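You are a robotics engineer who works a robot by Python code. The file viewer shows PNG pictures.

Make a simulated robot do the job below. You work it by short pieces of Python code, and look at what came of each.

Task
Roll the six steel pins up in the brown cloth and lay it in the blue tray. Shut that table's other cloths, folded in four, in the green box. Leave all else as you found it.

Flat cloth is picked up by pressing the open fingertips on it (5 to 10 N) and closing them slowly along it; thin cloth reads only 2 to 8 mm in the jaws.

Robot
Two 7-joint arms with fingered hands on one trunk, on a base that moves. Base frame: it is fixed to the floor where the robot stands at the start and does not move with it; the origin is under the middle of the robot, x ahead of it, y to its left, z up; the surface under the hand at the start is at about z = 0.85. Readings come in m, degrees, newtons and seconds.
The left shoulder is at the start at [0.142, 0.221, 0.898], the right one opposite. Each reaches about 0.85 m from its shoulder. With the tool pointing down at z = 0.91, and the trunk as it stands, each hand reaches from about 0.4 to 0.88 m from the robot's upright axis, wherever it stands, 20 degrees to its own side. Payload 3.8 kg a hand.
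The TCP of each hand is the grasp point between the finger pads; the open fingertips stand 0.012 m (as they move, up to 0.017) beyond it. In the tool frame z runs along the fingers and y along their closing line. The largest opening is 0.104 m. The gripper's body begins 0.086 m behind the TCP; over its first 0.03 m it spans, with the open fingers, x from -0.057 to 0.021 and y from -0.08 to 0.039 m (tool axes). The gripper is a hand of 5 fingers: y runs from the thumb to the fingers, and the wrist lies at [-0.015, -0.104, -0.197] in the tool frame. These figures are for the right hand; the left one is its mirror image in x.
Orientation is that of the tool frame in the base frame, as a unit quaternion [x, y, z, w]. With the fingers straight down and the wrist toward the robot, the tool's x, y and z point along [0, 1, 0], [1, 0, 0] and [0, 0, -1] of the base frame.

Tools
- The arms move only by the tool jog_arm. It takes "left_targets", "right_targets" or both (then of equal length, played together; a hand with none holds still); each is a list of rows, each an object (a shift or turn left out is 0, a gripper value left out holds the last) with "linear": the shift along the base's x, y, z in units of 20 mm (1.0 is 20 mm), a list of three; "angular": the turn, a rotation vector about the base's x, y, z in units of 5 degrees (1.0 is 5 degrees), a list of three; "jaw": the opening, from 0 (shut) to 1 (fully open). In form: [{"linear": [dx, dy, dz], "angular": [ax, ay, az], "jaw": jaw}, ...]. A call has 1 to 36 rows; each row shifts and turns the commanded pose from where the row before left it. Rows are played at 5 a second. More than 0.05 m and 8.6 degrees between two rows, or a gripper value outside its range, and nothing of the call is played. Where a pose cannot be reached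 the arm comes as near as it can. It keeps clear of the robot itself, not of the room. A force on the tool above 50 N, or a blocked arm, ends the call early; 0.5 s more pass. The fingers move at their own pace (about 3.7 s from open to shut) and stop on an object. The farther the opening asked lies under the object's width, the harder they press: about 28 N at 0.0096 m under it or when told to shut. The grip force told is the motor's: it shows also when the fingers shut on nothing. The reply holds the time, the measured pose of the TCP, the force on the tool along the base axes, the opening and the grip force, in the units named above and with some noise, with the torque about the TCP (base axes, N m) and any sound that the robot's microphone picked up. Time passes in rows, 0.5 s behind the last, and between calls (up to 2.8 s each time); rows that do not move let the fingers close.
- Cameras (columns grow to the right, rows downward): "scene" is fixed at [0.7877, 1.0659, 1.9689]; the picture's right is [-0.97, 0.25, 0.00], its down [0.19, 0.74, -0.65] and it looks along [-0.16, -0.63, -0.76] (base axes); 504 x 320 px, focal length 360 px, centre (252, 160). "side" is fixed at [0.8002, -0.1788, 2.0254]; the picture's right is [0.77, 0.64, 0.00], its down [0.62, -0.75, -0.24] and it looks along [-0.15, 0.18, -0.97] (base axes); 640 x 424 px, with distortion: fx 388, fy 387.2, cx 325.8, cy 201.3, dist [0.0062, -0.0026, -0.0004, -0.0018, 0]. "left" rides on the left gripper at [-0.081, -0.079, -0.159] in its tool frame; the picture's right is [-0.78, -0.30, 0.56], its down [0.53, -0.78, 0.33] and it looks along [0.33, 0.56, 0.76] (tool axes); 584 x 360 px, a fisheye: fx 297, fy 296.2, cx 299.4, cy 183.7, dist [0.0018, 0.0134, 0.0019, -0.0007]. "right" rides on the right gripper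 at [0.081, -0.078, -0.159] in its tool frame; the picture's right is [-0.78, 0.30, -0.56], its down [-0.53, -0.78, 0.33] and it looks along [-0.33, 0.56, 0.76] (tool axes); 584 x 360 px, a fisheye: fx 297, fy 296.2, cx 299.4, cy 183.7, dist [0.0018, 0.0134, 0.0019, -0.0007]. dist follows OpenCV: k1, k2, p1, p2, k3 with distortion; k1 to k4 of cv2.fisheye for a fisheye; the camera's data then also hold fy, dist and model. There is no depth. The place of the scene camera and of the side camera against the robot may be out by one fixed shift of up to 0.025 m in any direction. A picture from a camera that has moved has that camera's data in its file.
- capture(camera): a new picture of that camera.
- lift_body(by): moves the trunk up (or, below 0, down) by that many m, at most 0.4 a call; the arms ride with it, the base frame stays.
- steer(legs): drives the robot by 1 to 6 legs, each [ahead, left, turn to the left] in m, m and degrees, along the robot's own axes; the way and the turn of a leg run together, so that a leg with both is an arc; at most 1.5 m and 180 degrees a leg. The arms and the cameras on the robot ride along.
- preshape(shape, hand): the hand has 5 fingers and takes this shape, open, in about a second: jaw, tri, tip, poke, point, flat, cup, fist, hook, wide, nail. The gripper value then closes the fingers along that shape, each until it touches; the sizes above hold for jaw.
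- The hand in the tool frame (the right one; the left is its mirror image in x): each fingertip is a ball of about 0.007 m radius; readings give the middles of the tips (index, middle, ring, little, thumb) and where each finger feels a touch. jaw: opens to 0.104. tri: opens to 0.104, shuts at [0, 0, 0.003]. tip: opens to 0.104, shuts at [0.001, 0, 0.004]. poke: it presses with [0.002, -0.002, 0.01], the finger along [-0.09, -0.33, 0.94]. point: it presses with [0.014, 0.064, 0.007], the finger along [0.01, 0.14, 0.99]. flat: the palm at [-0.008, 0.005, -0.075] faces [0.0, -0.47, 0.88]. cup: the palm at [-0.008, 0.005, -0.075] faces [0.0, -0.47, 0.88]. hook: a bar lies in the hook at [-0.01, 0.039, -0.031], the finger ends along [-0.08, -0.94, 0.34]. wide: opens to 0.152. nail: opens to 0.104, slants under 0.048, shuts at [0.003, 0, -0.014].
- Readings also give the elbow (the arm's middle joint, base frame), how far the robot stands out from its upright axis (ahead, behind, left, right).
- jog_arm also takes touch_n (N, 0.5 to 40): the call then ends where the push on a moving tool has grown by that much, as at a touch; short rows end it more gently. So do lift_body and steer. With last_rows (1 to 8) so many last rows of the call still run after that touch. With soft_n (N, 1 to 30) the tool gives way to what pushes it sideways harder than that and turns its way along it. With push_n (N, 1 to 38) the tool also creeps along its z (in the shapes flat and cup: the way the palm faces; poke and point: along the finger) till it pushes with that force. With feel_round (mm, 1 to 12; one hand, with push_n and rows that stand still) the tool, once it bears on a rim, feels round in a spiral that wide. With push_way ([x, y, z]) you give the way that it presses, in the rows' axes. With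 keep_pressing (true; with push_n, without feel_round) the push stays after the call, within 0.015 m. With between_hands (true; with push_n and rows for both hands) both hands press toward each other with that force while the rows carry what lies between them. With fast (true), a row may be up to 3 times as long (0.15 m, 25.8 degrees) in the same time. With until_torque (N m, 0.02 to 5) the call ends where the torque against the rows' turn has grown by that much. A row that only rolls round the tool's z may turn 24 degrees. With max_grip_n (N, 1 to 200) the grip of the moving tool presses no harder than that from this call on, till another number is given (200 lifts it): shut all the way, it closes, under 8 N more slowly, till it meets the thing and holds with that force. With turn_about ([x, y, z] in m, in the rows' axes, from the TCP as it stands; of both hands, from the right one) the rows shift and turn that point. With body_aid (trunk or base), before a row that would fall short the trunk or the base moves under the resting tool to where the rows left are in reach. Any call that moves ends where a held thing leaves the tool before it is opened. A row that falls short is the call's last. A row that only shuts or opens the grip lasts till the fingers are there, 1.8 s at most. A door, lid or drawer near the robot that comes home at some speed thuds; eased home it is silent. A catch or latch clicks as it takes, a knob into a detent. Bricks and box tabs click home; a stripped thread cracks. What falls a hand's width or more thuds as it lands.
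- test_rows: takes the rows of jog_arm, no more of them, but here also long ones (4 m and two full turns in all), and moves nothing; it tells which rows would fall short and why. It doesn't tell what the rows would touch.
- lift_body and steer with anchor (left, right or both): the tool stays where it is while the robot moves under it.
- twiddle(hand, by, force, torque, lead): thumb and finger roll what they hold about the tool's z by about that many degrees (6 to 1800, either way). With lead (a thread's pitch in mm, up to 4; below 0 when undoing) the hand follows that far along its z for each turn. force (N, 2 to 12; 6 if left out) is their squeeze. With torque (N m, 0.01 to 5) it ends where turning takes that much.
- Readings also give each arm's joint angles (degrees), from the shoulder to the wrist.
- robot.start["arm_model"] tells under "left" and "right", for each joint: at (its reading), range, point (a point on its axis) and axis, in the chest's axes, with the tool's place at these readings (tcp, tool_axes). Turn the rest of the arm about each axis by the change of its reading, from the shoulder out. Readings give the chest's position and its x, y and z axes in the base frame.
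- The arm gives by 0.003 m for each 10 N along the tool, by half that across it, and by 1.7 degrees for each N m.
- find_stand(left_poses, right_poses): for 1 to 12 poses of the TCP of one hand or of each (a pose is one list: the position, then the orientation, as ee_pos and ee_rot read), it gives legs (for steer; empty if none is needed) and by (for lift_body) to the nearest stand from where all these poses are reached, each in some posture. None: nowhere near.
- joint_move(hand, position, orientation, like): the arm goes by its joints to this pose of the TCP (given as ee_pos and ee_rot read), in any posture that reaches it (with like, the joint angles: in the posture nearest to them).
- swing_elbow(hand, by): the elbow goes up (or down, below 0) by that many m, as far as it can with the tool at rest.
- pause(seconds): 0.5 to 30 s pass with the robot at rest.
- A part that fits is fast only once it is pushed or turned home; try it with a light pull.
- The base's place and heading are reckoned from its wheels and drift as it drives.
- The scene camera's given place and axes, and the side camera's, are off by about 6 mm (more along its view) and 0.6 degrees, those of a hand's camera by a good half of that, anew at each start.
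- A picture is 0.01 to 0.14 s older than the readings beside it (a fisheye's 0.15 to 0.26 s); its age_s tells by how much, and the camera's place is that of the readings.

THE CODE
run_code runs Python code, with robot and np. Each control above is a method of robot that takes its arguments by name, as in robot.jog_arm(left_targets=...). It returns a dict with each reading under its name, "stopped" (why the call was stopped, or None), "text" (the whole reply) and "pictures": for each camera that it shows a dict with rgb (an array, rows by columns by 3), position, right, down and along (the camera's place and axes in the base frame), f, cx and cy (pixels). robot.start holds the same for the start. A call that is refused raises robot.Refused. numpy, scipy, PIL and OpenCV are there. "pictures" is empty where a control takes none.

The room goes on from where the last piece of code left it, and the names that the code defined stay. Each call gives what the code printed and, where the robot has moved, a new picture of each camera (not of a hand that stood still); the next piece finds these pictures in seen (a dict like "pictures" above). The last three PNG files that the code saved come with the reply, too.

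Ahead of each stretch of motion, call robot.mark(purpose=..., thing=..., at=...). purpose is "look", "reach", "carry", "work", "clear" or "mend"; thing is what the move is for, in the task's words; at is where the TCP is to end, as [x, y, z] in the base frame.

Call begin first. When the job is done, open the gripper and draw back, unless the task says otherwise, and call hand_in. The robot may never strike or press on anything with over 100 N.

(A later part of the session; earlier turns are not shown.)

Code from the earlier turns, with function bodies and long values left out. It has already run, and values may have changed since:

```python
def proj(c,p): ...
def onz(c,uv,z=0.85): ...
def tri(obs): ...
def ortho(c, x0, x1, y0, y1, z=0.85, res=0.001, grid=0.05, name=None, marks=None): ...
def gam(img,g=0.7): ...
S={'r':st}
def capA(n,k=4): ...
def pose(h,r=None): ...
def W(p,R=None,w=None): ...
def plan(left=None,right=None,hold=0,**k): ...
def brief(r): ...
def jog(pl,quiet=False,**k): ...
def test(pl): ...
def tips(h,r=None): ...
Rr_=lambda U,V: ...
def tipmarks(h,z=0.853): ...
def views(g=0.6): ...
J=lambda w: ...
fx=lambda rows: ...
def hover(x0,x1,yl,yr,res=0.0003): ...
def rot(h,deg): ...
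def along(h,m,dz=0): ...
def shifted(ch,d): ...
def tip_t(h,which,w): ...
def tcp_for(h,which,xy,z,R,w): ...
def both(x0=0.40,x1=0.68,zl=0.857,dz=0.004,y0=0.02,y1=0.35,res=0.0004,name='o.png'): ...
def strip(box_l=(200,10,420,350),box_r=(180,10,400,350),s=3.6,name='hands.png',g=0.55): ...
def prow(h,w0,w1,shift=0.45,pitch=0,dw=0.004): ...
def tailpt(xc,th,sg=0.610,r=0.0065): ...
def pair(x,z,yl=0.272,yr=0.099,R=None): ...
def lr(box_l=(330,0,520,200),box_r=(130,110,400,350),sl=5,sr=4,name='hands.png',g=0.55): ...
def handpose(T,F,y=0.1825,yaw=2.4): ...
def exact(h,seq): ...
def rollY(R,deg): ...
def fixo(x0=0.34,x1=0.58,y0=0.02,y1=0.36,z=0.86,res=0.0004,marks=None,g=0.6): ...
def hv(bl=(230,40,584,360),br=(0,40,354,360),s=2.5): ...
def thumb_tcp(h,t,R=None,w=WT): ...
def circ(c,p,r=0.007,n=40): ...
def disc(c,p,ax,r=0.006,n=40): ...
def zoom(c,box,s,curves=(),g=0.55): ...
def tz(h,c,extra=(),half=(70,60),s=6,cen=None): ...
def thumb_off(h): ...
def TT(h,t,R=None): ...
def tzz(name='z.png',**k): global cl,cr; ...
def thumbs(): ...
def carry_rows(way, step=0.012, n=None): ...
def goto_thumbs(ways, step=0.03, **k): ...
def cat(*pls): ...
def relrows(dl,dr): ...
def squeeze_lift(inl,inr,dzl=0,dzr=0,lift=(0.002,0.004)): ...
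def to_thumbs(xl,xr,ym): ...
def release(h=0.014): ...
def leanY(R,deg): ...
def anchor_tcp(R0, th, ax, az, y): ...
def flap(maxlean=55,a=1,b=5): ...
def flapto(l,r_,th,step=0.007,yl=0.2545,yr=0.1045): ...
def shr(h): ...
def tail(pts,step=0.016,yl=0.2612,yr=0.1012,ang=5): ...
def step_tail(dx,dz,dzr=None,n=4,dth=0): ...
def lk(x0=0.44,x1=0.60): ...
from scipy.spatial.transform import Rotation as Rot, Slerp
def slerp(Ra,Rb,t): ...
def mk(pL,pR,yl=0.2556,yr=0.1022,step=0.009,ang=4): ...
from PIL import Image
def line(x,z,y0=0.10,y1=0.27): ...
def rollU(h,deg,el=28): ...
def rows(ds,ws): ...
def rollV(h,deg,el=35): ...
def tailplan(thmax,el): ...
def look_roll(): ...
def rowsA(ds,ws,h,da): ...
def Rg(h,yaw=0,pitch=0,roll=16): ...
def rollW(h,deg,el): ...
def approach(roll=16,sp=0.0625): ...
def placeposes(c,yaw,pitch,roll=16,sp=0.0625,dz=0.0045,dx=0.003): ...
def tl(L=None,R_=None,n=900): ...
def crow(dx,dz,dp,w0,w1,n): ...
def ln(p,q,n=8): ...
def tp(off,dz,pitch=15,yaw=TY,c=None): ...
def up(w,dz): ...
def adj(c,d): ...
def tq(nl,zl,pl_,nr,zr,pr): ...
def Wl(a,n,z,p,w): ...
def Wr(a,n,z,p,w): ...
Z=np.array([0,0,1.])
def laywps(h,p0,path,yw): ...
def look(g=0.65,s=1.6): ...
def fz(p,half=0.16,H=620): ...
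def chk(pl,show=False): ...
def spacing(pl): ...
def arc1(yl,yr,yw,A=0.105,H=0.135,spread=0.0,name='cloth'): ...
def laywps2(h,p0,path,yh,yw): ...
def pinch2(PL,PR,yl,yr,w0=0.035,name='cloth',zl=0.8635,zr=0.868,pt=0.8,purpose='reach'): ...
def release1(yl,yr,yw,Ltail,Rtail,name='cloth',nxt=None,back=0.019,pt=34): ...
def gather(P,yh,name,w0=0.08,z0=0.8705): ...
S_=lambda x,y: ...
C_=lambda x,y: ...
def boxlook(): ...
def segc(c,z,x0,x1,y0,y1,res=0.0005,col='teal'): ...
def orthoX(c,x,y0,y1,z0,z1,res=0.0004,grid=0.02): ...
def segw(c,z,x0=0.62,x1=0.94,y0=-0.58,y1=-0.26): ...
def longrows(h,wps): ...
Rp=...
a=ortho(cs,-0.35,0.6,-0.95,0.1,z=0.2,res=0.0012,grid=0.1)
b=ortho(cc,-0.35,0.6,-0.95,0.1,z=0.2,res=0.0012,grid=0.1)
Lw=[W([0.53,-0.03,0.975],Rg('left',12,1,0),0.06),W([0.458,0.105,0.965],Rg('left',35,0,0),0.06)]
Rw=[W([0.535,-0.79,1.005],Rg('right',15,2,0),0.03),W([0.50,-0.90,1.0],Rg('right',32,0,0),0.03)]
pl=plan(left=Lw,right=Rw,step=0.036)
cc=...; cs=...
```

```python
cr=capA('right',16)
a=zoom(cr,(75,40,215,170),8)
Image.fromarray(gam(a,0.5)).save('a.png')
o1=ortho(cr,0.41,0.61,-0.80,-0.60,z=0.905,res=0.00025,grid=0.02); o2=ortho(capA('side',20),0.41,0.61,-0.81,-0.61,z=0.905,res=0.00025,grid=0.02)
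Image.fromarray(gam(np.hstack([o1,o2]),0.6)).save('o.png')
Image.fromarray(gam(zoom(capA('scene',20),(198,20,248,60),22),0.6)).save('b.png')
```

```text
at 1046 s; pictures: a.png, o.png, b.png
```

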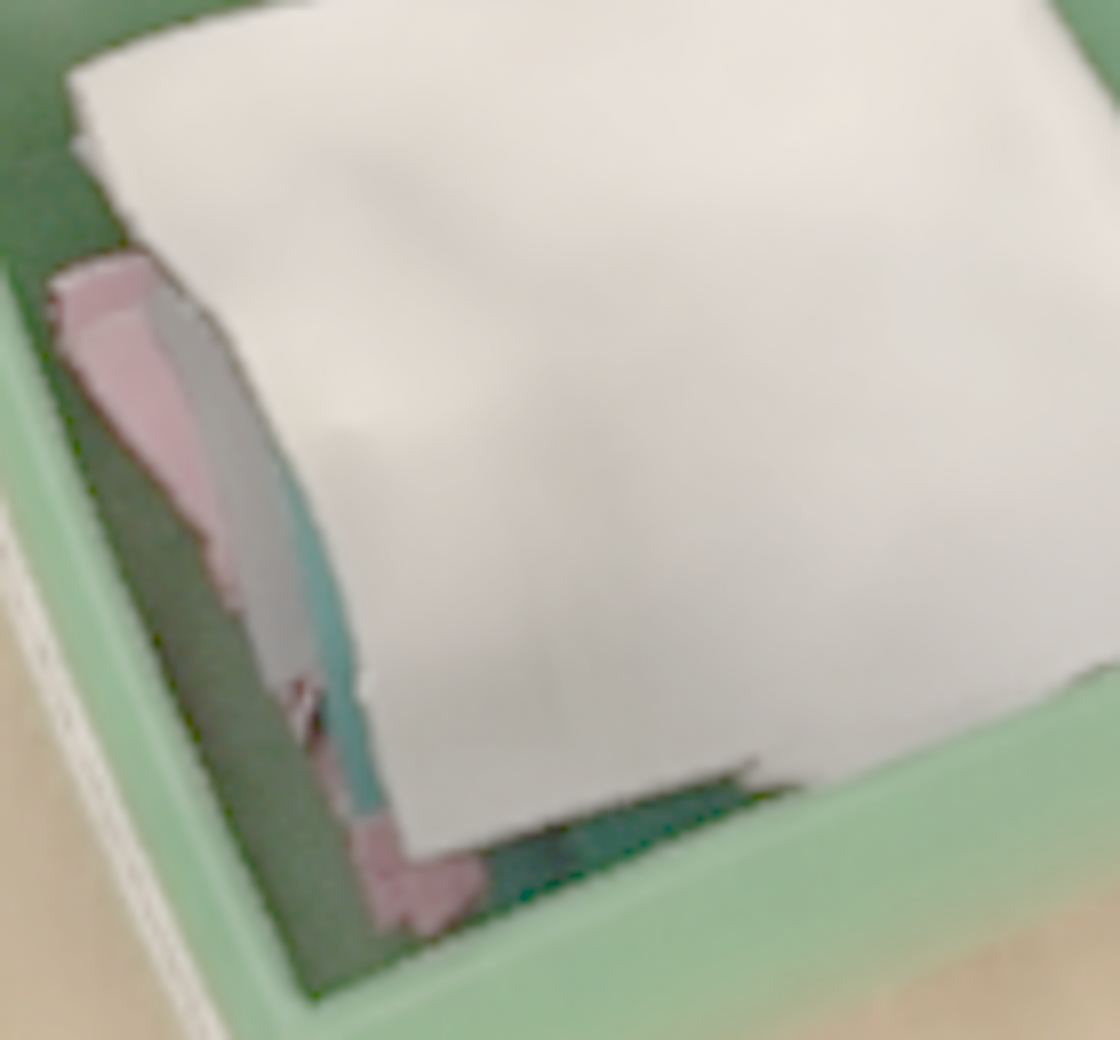

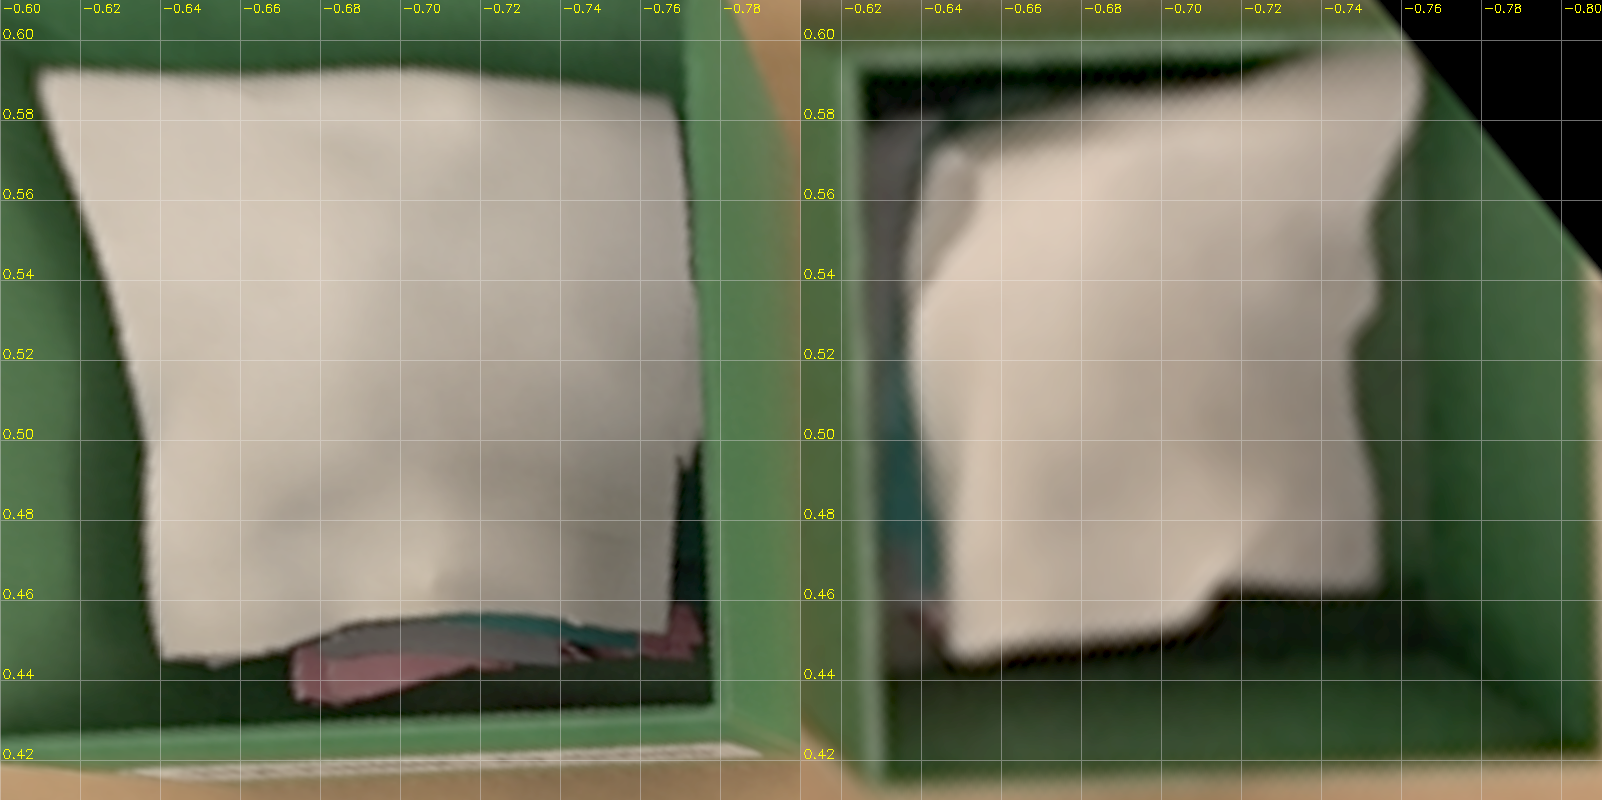

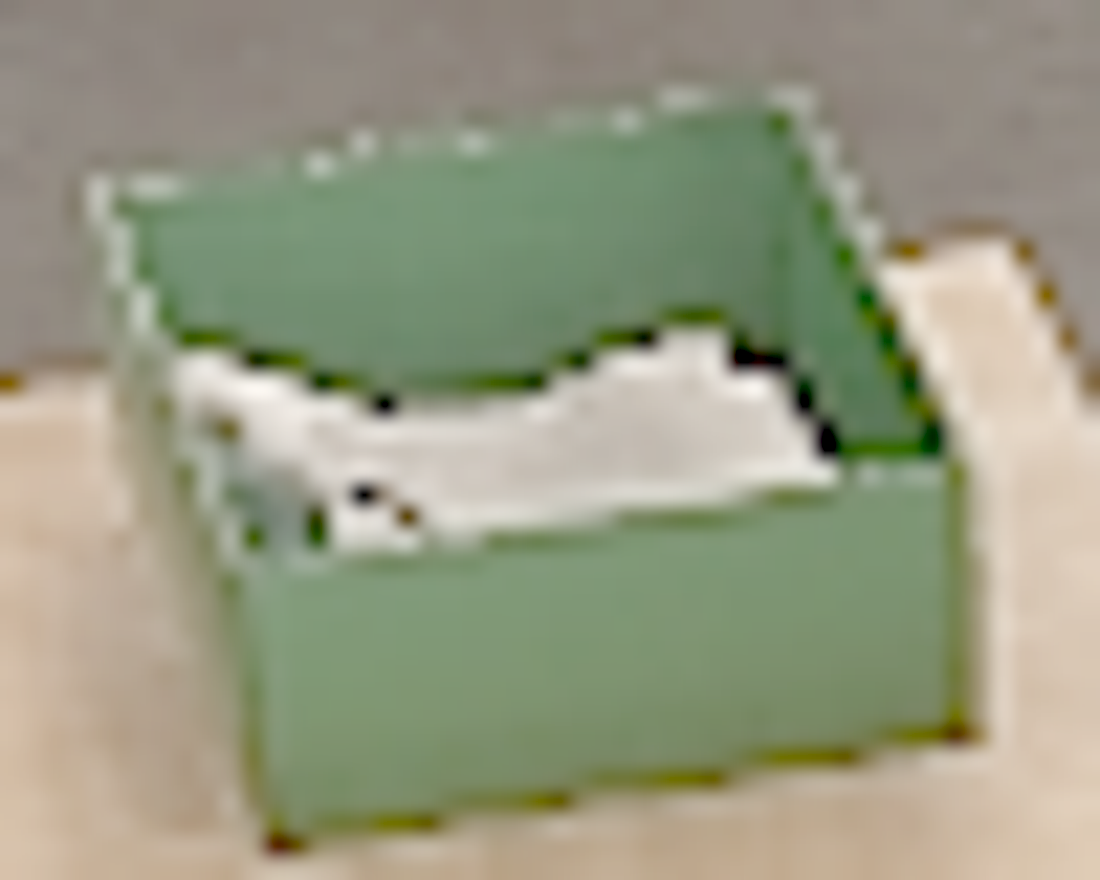

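```python
r=robot.steer(legs=[[0,0.07,0]]); S['r']=r; brief(r)
print([l for l in r['text'].split('\n') if l.startswith('robot x')])
cr=capA('right',16)
print(cr['position'])
o1=ortho(cr,0.41,0.61,-0.80,-0.60,z=0.90,res=0.00025,grid=0.02)
Image.fromarray(gam(o1,0.7)).save('o.png')
uv=proj(cr,np.array([0.51,-0.755,0.89])); print(uv)
Image.fromarray(gam(zoom(cr,(int(uv[0])-90,int(uv[1])-70,int(uv[0])+90,int(uv[1])+50),8),0.7)).save('a.png')
```

```text
t=1048.2 stopped=None
 left pos [0.4567 0.1742 0.9659] F [0.3, -0.4, 0.2] w 0.0589 g 0.0 q [ 55 112 -77 119  54 -41  66] el [0.06 0.14 1.3 ]
 right pos [ 0.4989 -0.8313  0.9994] F [0.7, 0.1, -0.2] w 0.0291 g 0.1 q [ 115  106 -115  105  105  -57  -38] el [ 0.09 -0.88  1.22]
['robot x, y, heading: [0.1078, -0.3649, 0.7]']
[ 0.3901 -0.8068  1.1574]
[204.17   182.7853]
at 1048 s; pictures: scene, right, left, side, o.png, a.png
```

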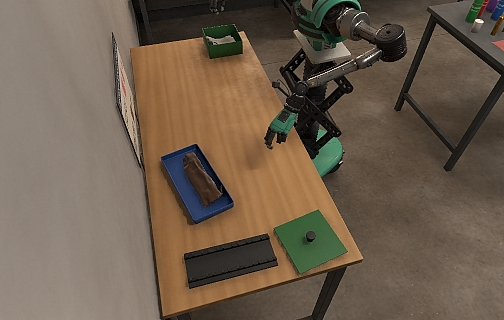

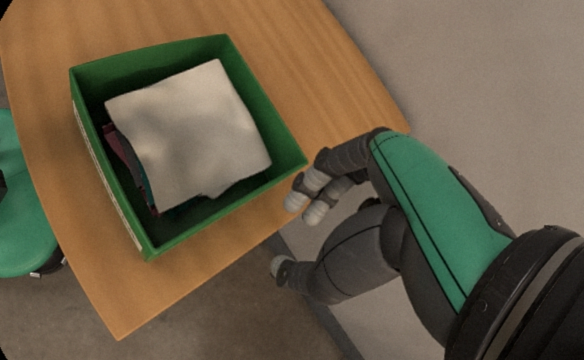

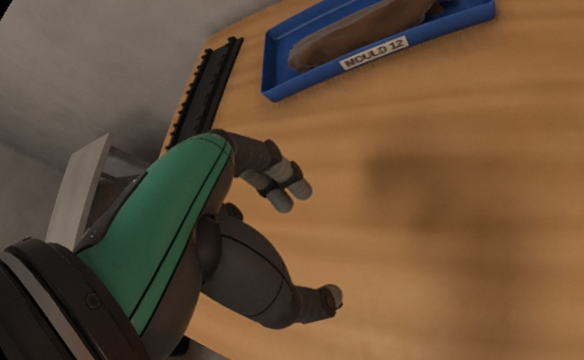

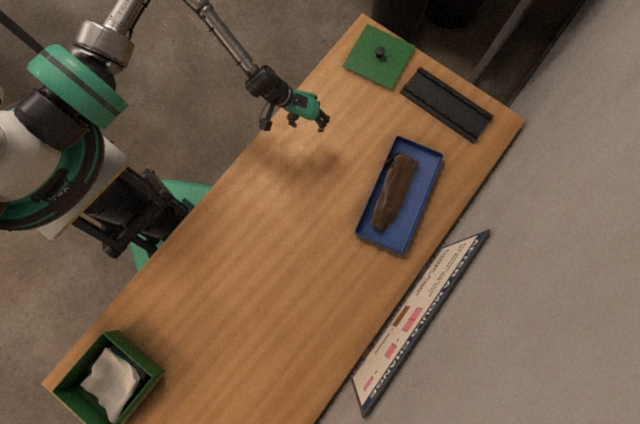

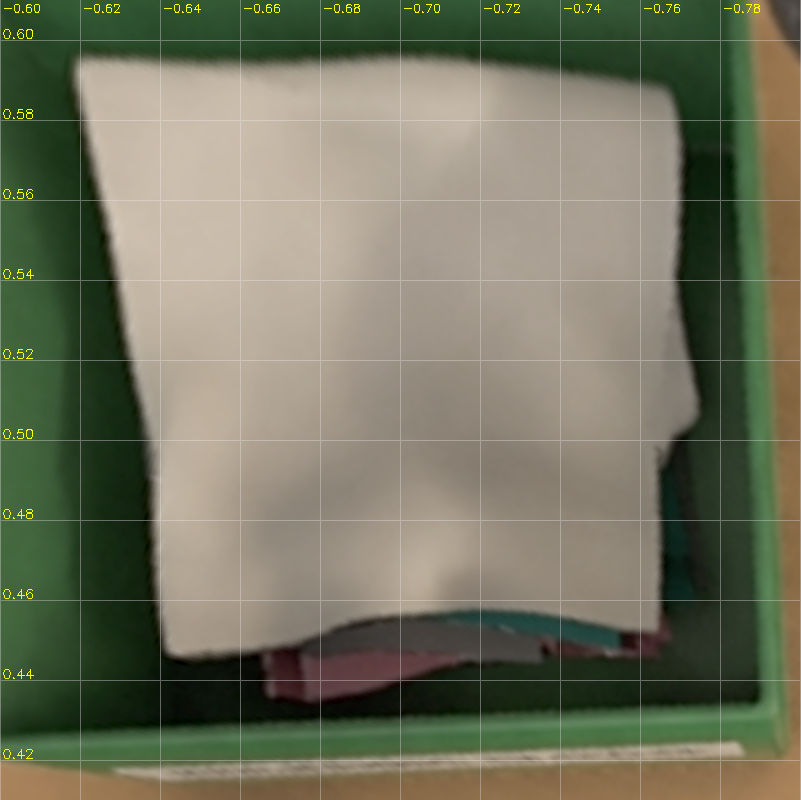

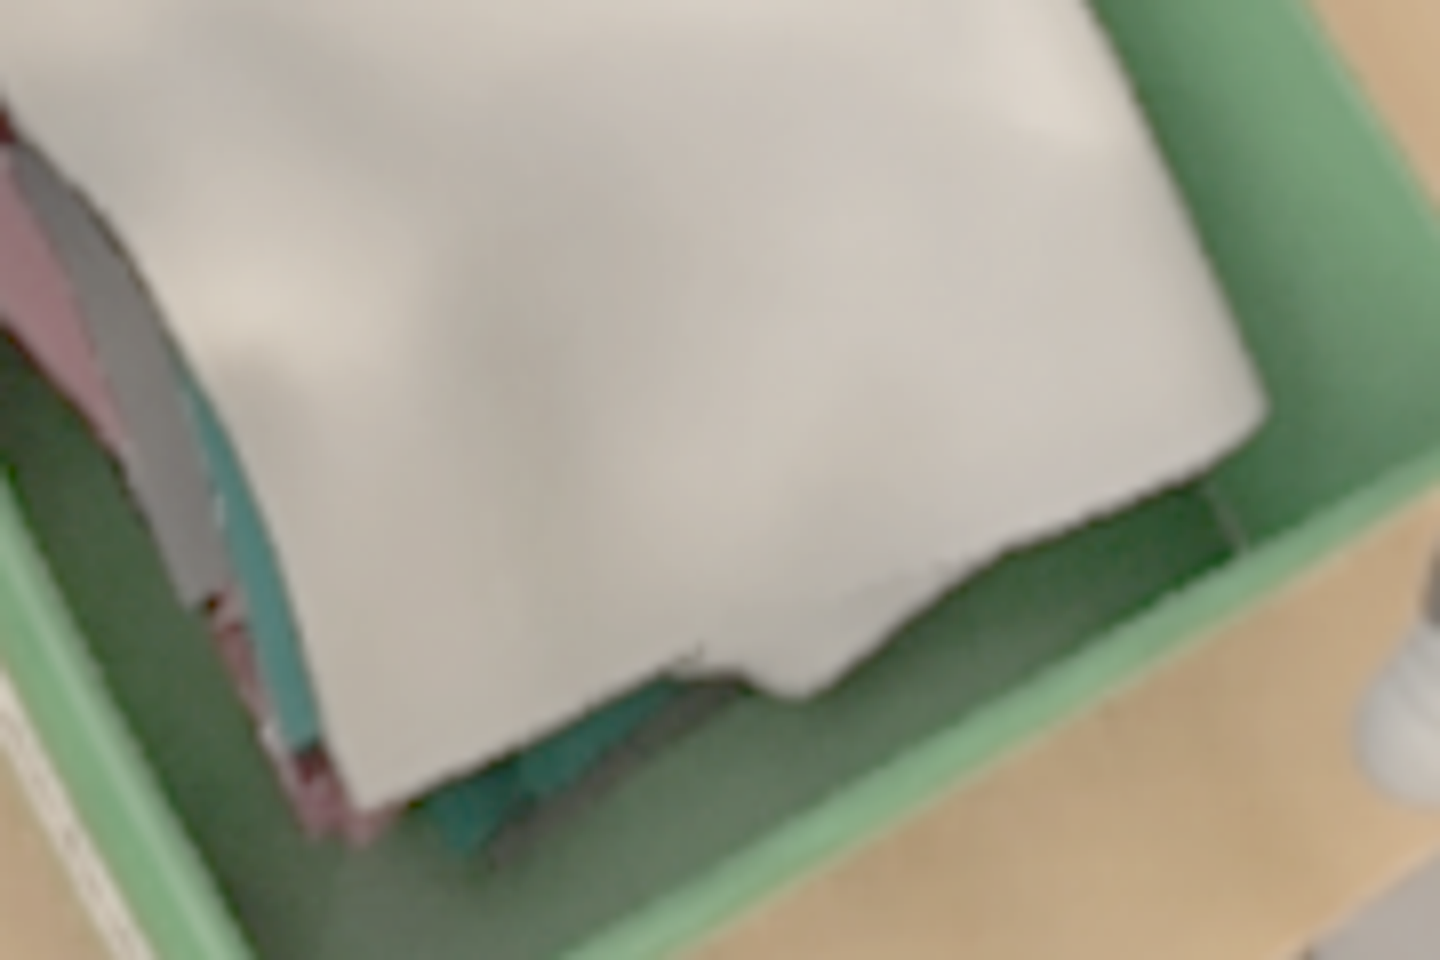

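```python
r=robot.steer(legs=[[0,0.37,0]]); S['r']=r; brief(r)
print([l for l in r['text'].split('\n') if l.startswith('robot x')])
cl=capA('left',6); cs=capA('side',10); cc=capA('scene',10)
a=ortho(cl,0.32,0.60,0.40,0.68,z=0.862,res=0.0004,grid=0.02)
Image.fromarray(gam(a)).save('o.png')
Image.fromarray(gam(zoom(cl,(200,100,500,360),4))).save('a.png')
```

```text
t=1051.0 stopped=None
 left pos [0.4521 0.5326 0.9667] F [0.8, -0.5, 0.6] w 0.0589 g 0.0 q [ 55 112 -77 119  54 -41  66] el [0.06 0.5  1.31]
 right pos [ 0.4943 -0.473   0.9989] F [0.6, 0.2, 0.0] w 0.0291 g 0.1 q [ 115  106 -115  105  105  -57  -38] el [ 0.09 -0.52  1.22]
['robot x, y, heading: [0.1076, -0.0058, 0.8]']
at 1051 s; pictures: scene, right, left, side, o.png, a.png
```

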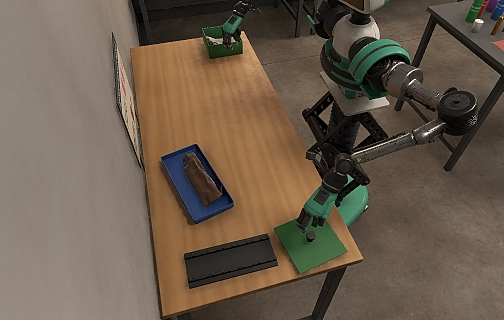

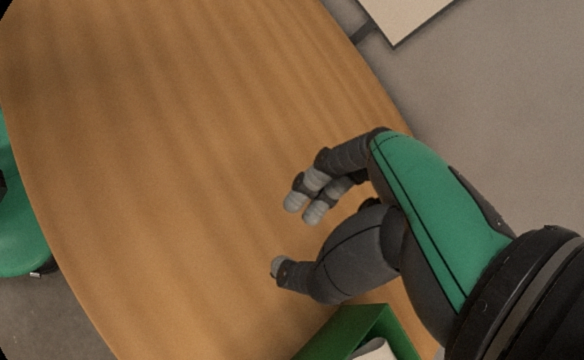

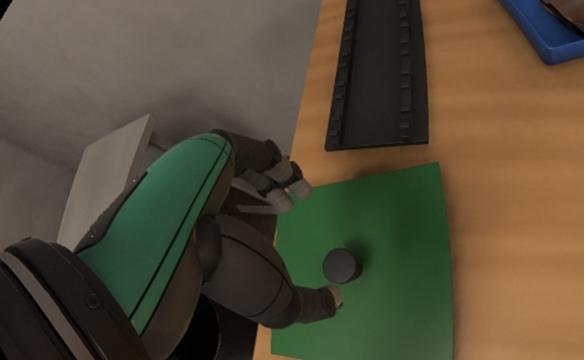

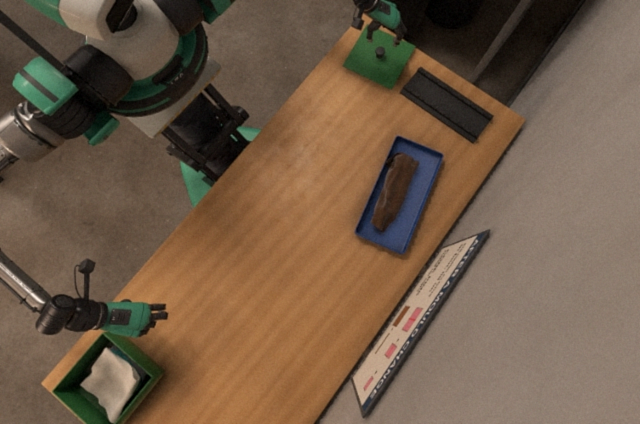

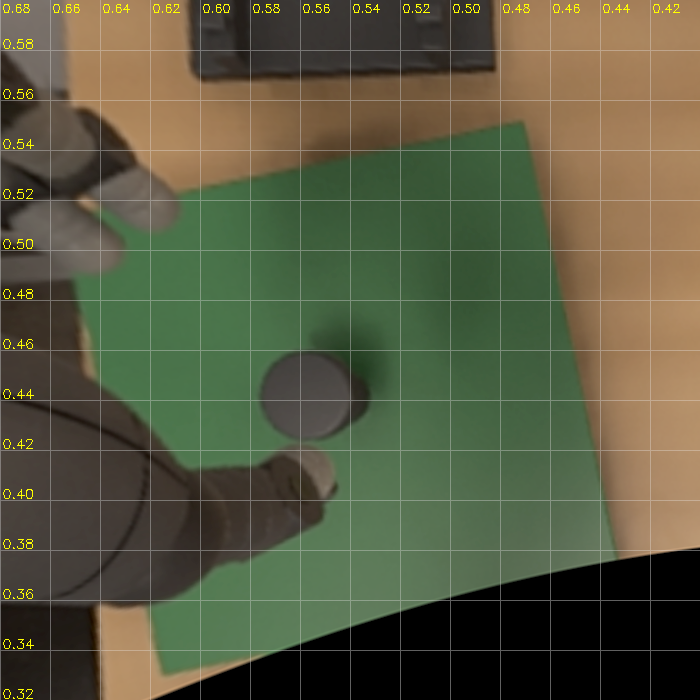

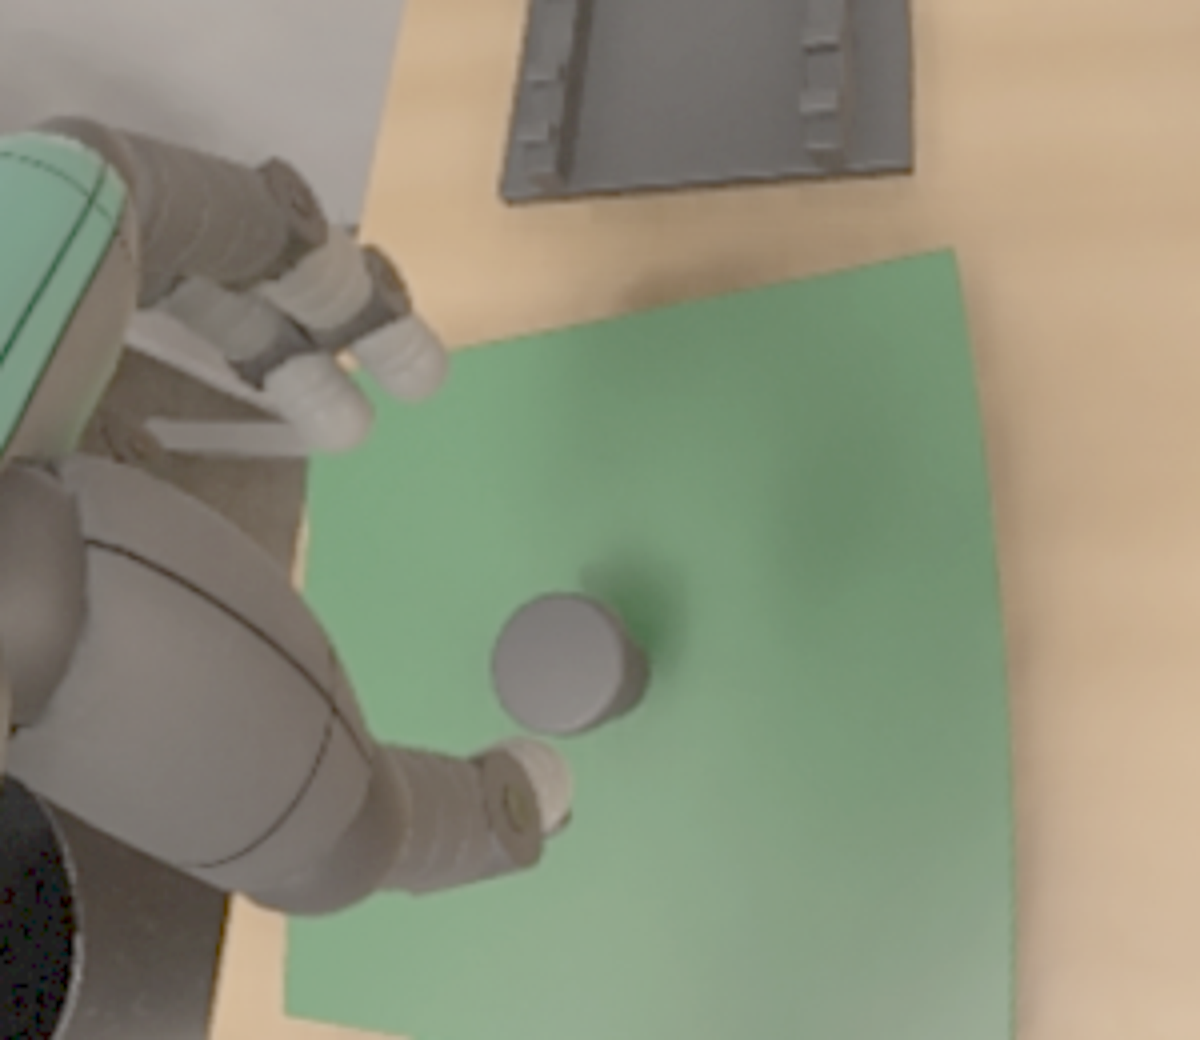

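```python
pl=plan(left=[W([0.4415,0.5395,0.92],Rg('left',35,0,0),0.056),W([0.4405,0.5405,0.885],Rg('left',35,0,0),0.056)],step=0.022)
print(len(pl['left_targets']))
if chk(pl,True):
    r=jog(pl)
    cl=capA('left',6)
    a=ortho(cl,0.38,0.58,0.43,0.63,z=0.894,res=0.0003,grid=0.01,marks=list(tipmarks('left'))+[pose('left')[0]])
    b=ortho(cl,0.38,0.58,0.43,0.63,z=0.866,res=0.0003,grid=0.01)
    Image.fromarray(gam(np.hstack([a,b]))).save('o.png')
    Image.fromarray(gam(zoom(cl,(220,140,420,340),5))).save('a.png')
```

```text
6
every row is in reach
t=1052.6 stopped=None
 left pos [0.4407 0.5418 0.884 ] F [0.4, -0.4, 0.1] w 0.0555 g 0.0 q [ 52 106 -87 113  38 -33  80] el [0.08 0.5  1.28]
 right pos [ 0.4944 -0.4711  1.0001] F [0.8, 0.3, -0.3] w 0.0291 g 0.0 q [ 115  106 -115  105  105  -57  -38] el [ 0.09 -0.52  1.22]
  | left joints allow a turn about the tool's z of: [20.0, -130.0]
at 1053 s; pictures: scene, left, side, o.png, a.png
```

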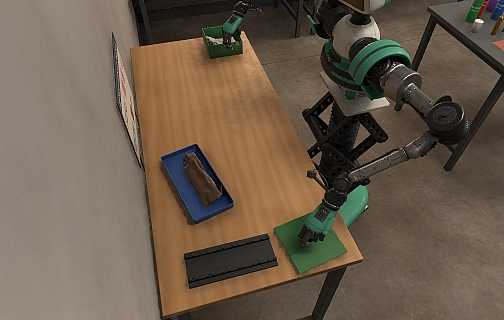

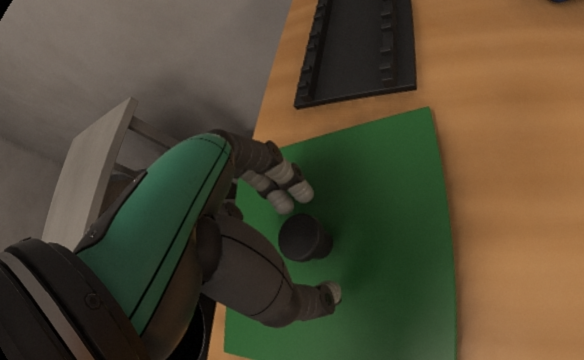

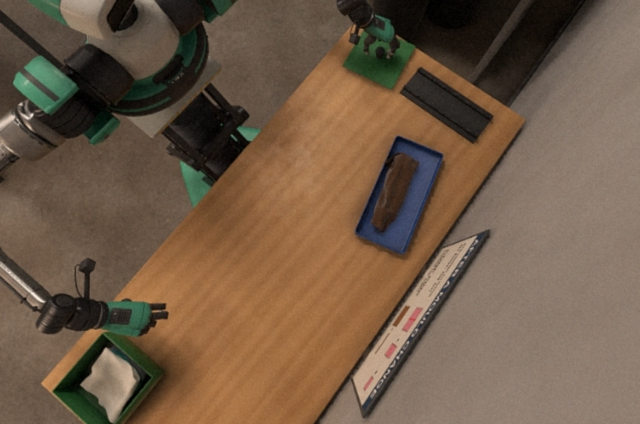

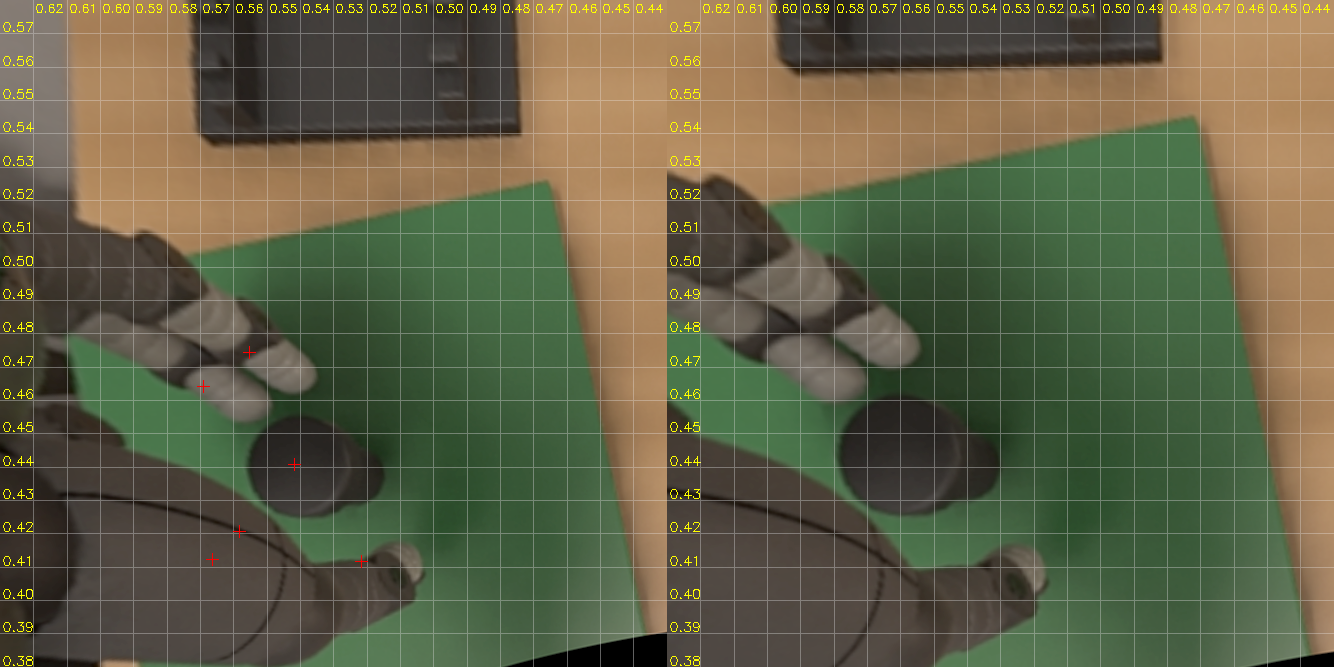

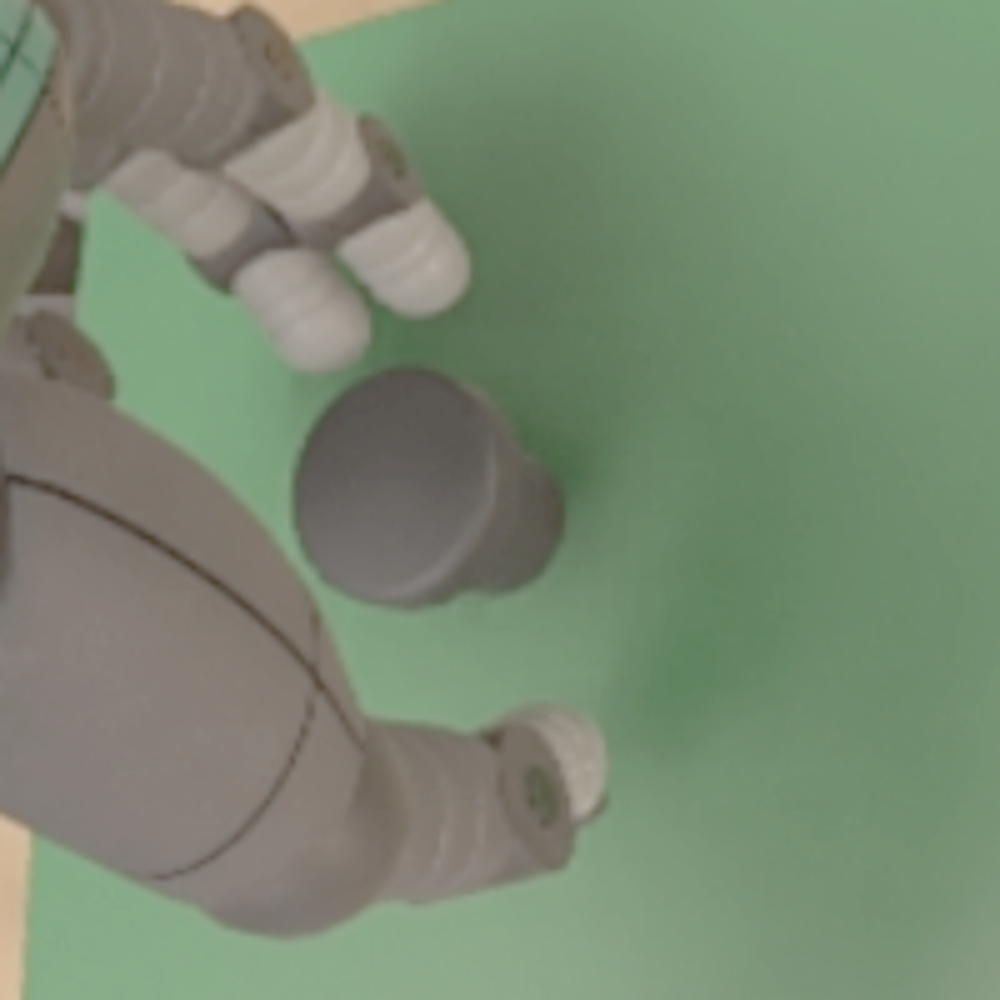

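```python
p,R=pose('left')
d=np.array([0.4403,0.5402,0.8812])-p
rows=[{'linear':list(d/0.02),'jaw':0.04/0.104},{'jaw':0.03/0.104},{'jaw':0.0},{'linear':[0,0,0]},{'linear':[0,0,0]},{'linear':[0,0,0]}]
r=jog(dict(left_targets=rows),max_grip_n=20)
print(r['left_fingertips']); print(tips('left'))
cl=capA('left',6)
Image.fromarray(gam(zoom(cl,(220,140,420,340),5))).save('a.png')
```

```text
t=1054.4 stopped=None
 left pos [0.4406 0.541  0.881 ] F [0.9, -0.4, 0.5] w 0.0229 g 20.0 q [ 53 105 -88 113  36 -33  81] el [0.09 0.5  1.28]
 right pos [ 0.4944 -0.4712  1.    ] F [0.6, 0.2, -0.2] w 0.0291 g 0.0 q [ 115  106 -115  105  105  -57  -38] el [ 0.09 -0.52  1.22]
  | left_mean force: [0.66, -0.41, 0.25]
  | left_touch: [[-0.0043, 0.0146, -0.0046], [0.0092, 0.0143, 0.0031], -, -, [-0.0004, -0.0101, -0.0051]]
  | right_mean force: [0.57, 0.25, -0.19]
  | left joints allow a turn about the tool's z of: [20.0, -130.0]
[[-0.0086, 0.0135, 0.0017], [0.0096, 0.019, 0.0032], [0.0252, -0.0073, -0.0632], [0.0364, -0.007, -0.0694], [-0.0014, -0.0123, 0.0015]]
[[0.4566 0.5416 0.8794]
 [0.4507 0.5597 0.8778]
 [0.4199 0.5575 0.9441]
 [0.4138 0.5669 0.9503]
 [0.4313 0.5328 0.8795]]
at 1054 s; pictures: scene, left, side, a.png
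```

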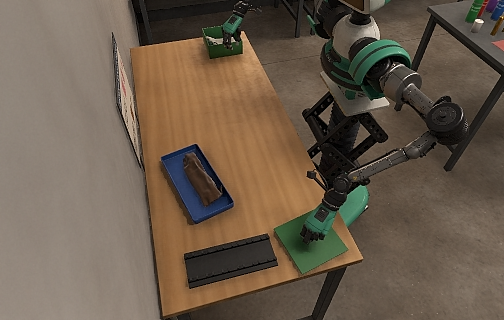

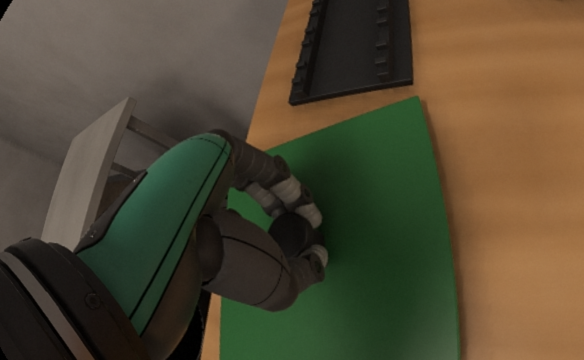

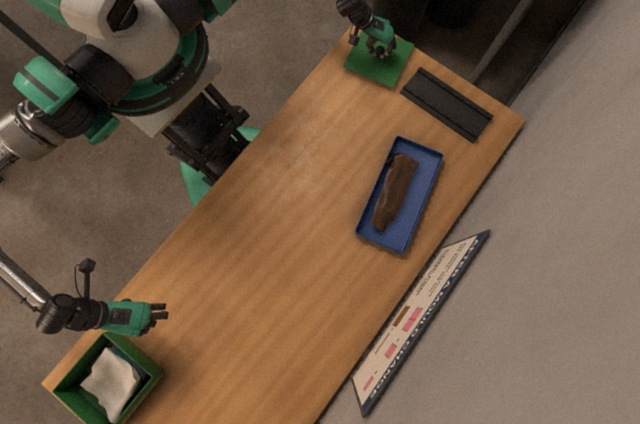

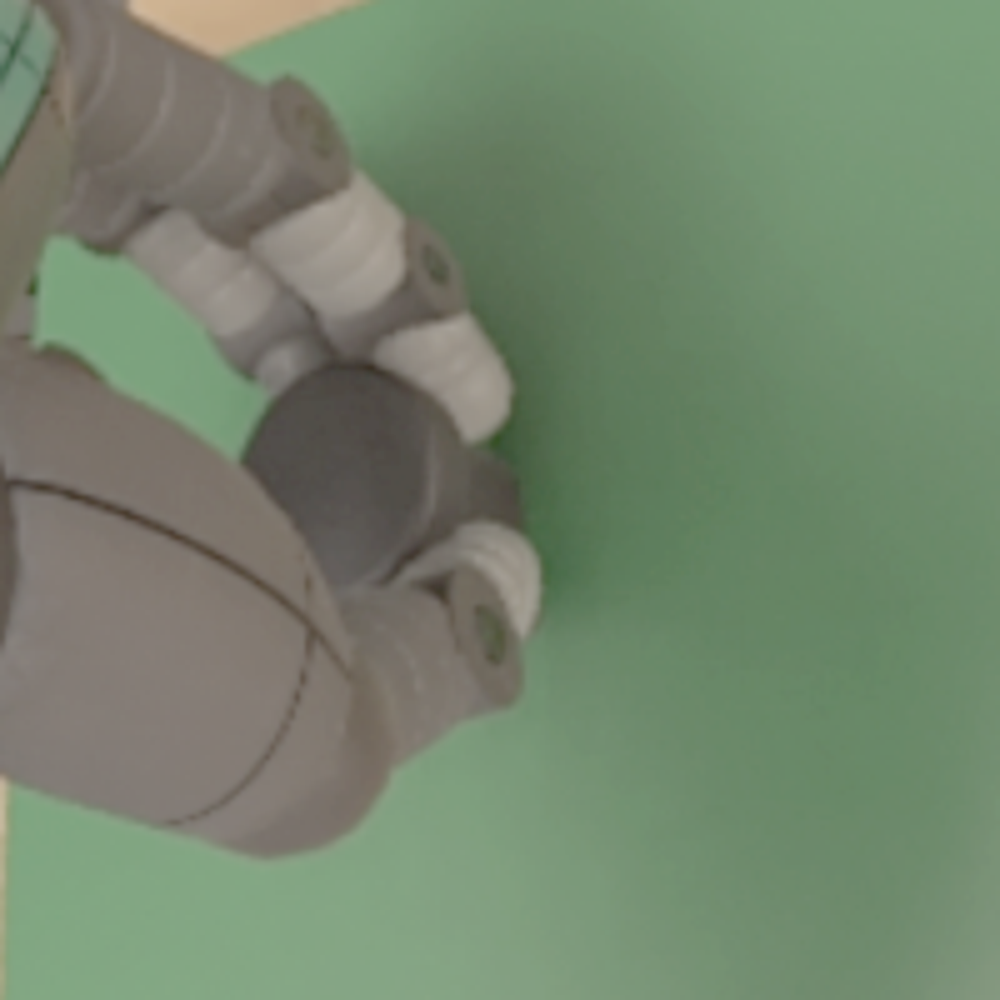

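```python
p,R=pose('left')
pl=plan(left=[W(p+Z*0.02,Rg('left',35,0,0)),W(p+[0.005,-0.02,0.085],Rg('left',30,0,0))],step=0.018)
print(len(pl['left_targets']))
if chk(pl,True):
    robot.mark(purpose='carry',thing='lid of the green box',at=[0.513,-0.694,0.955])
    r=jog(pl)
    print(r['left_fingertips'])
    cl=capA('left',6); cs=capA('side',10); cc=capA('scene',10)
    Image.fromarray(gam(np.hstack([zoom(cc,(270,185,360,275),9),zoom(cs,(325,5,415,95),9)]))).save('a.png')
    look()
```

```text
7
every row is in reach
t=1056.2 stopped=None
 left pos [0.445  0.5211 0.9661] F [0.2, -0.6, -1.5] w 0.0181 g 20.1 q [ 52 114 -75 121  55 -38  63] el [0.06 0.49 1.31]
 right pos [ 0.4944 -0.4711  1.0001] F [0.5, 0.3, -0.3] w 0.0291 g 0.0 q [ 115  106 -115  105  105  -57  -38] el [ 0.09 -0.52  1.22]
  | left_touch: [[-0.0051, 0.0128, -0.0036], [0.0092, 0.0163, 0.0016], -, -, [0.0013, -0.0066, -0.0025]]
  | left joints allow a turn about the tool's z of: [10.0, -130.0]
[[-0.008, 0.0107, 0.0027], [0.0091, 0.0194, 0.0026], [0.025, -0.0045, -0.0662], [0.0364, -0.0061, -0.0711], [-0.0013, -0.0098, 0.0008]]
at 1056 s; pictures: scene, left, side, a.png, hands.png
```

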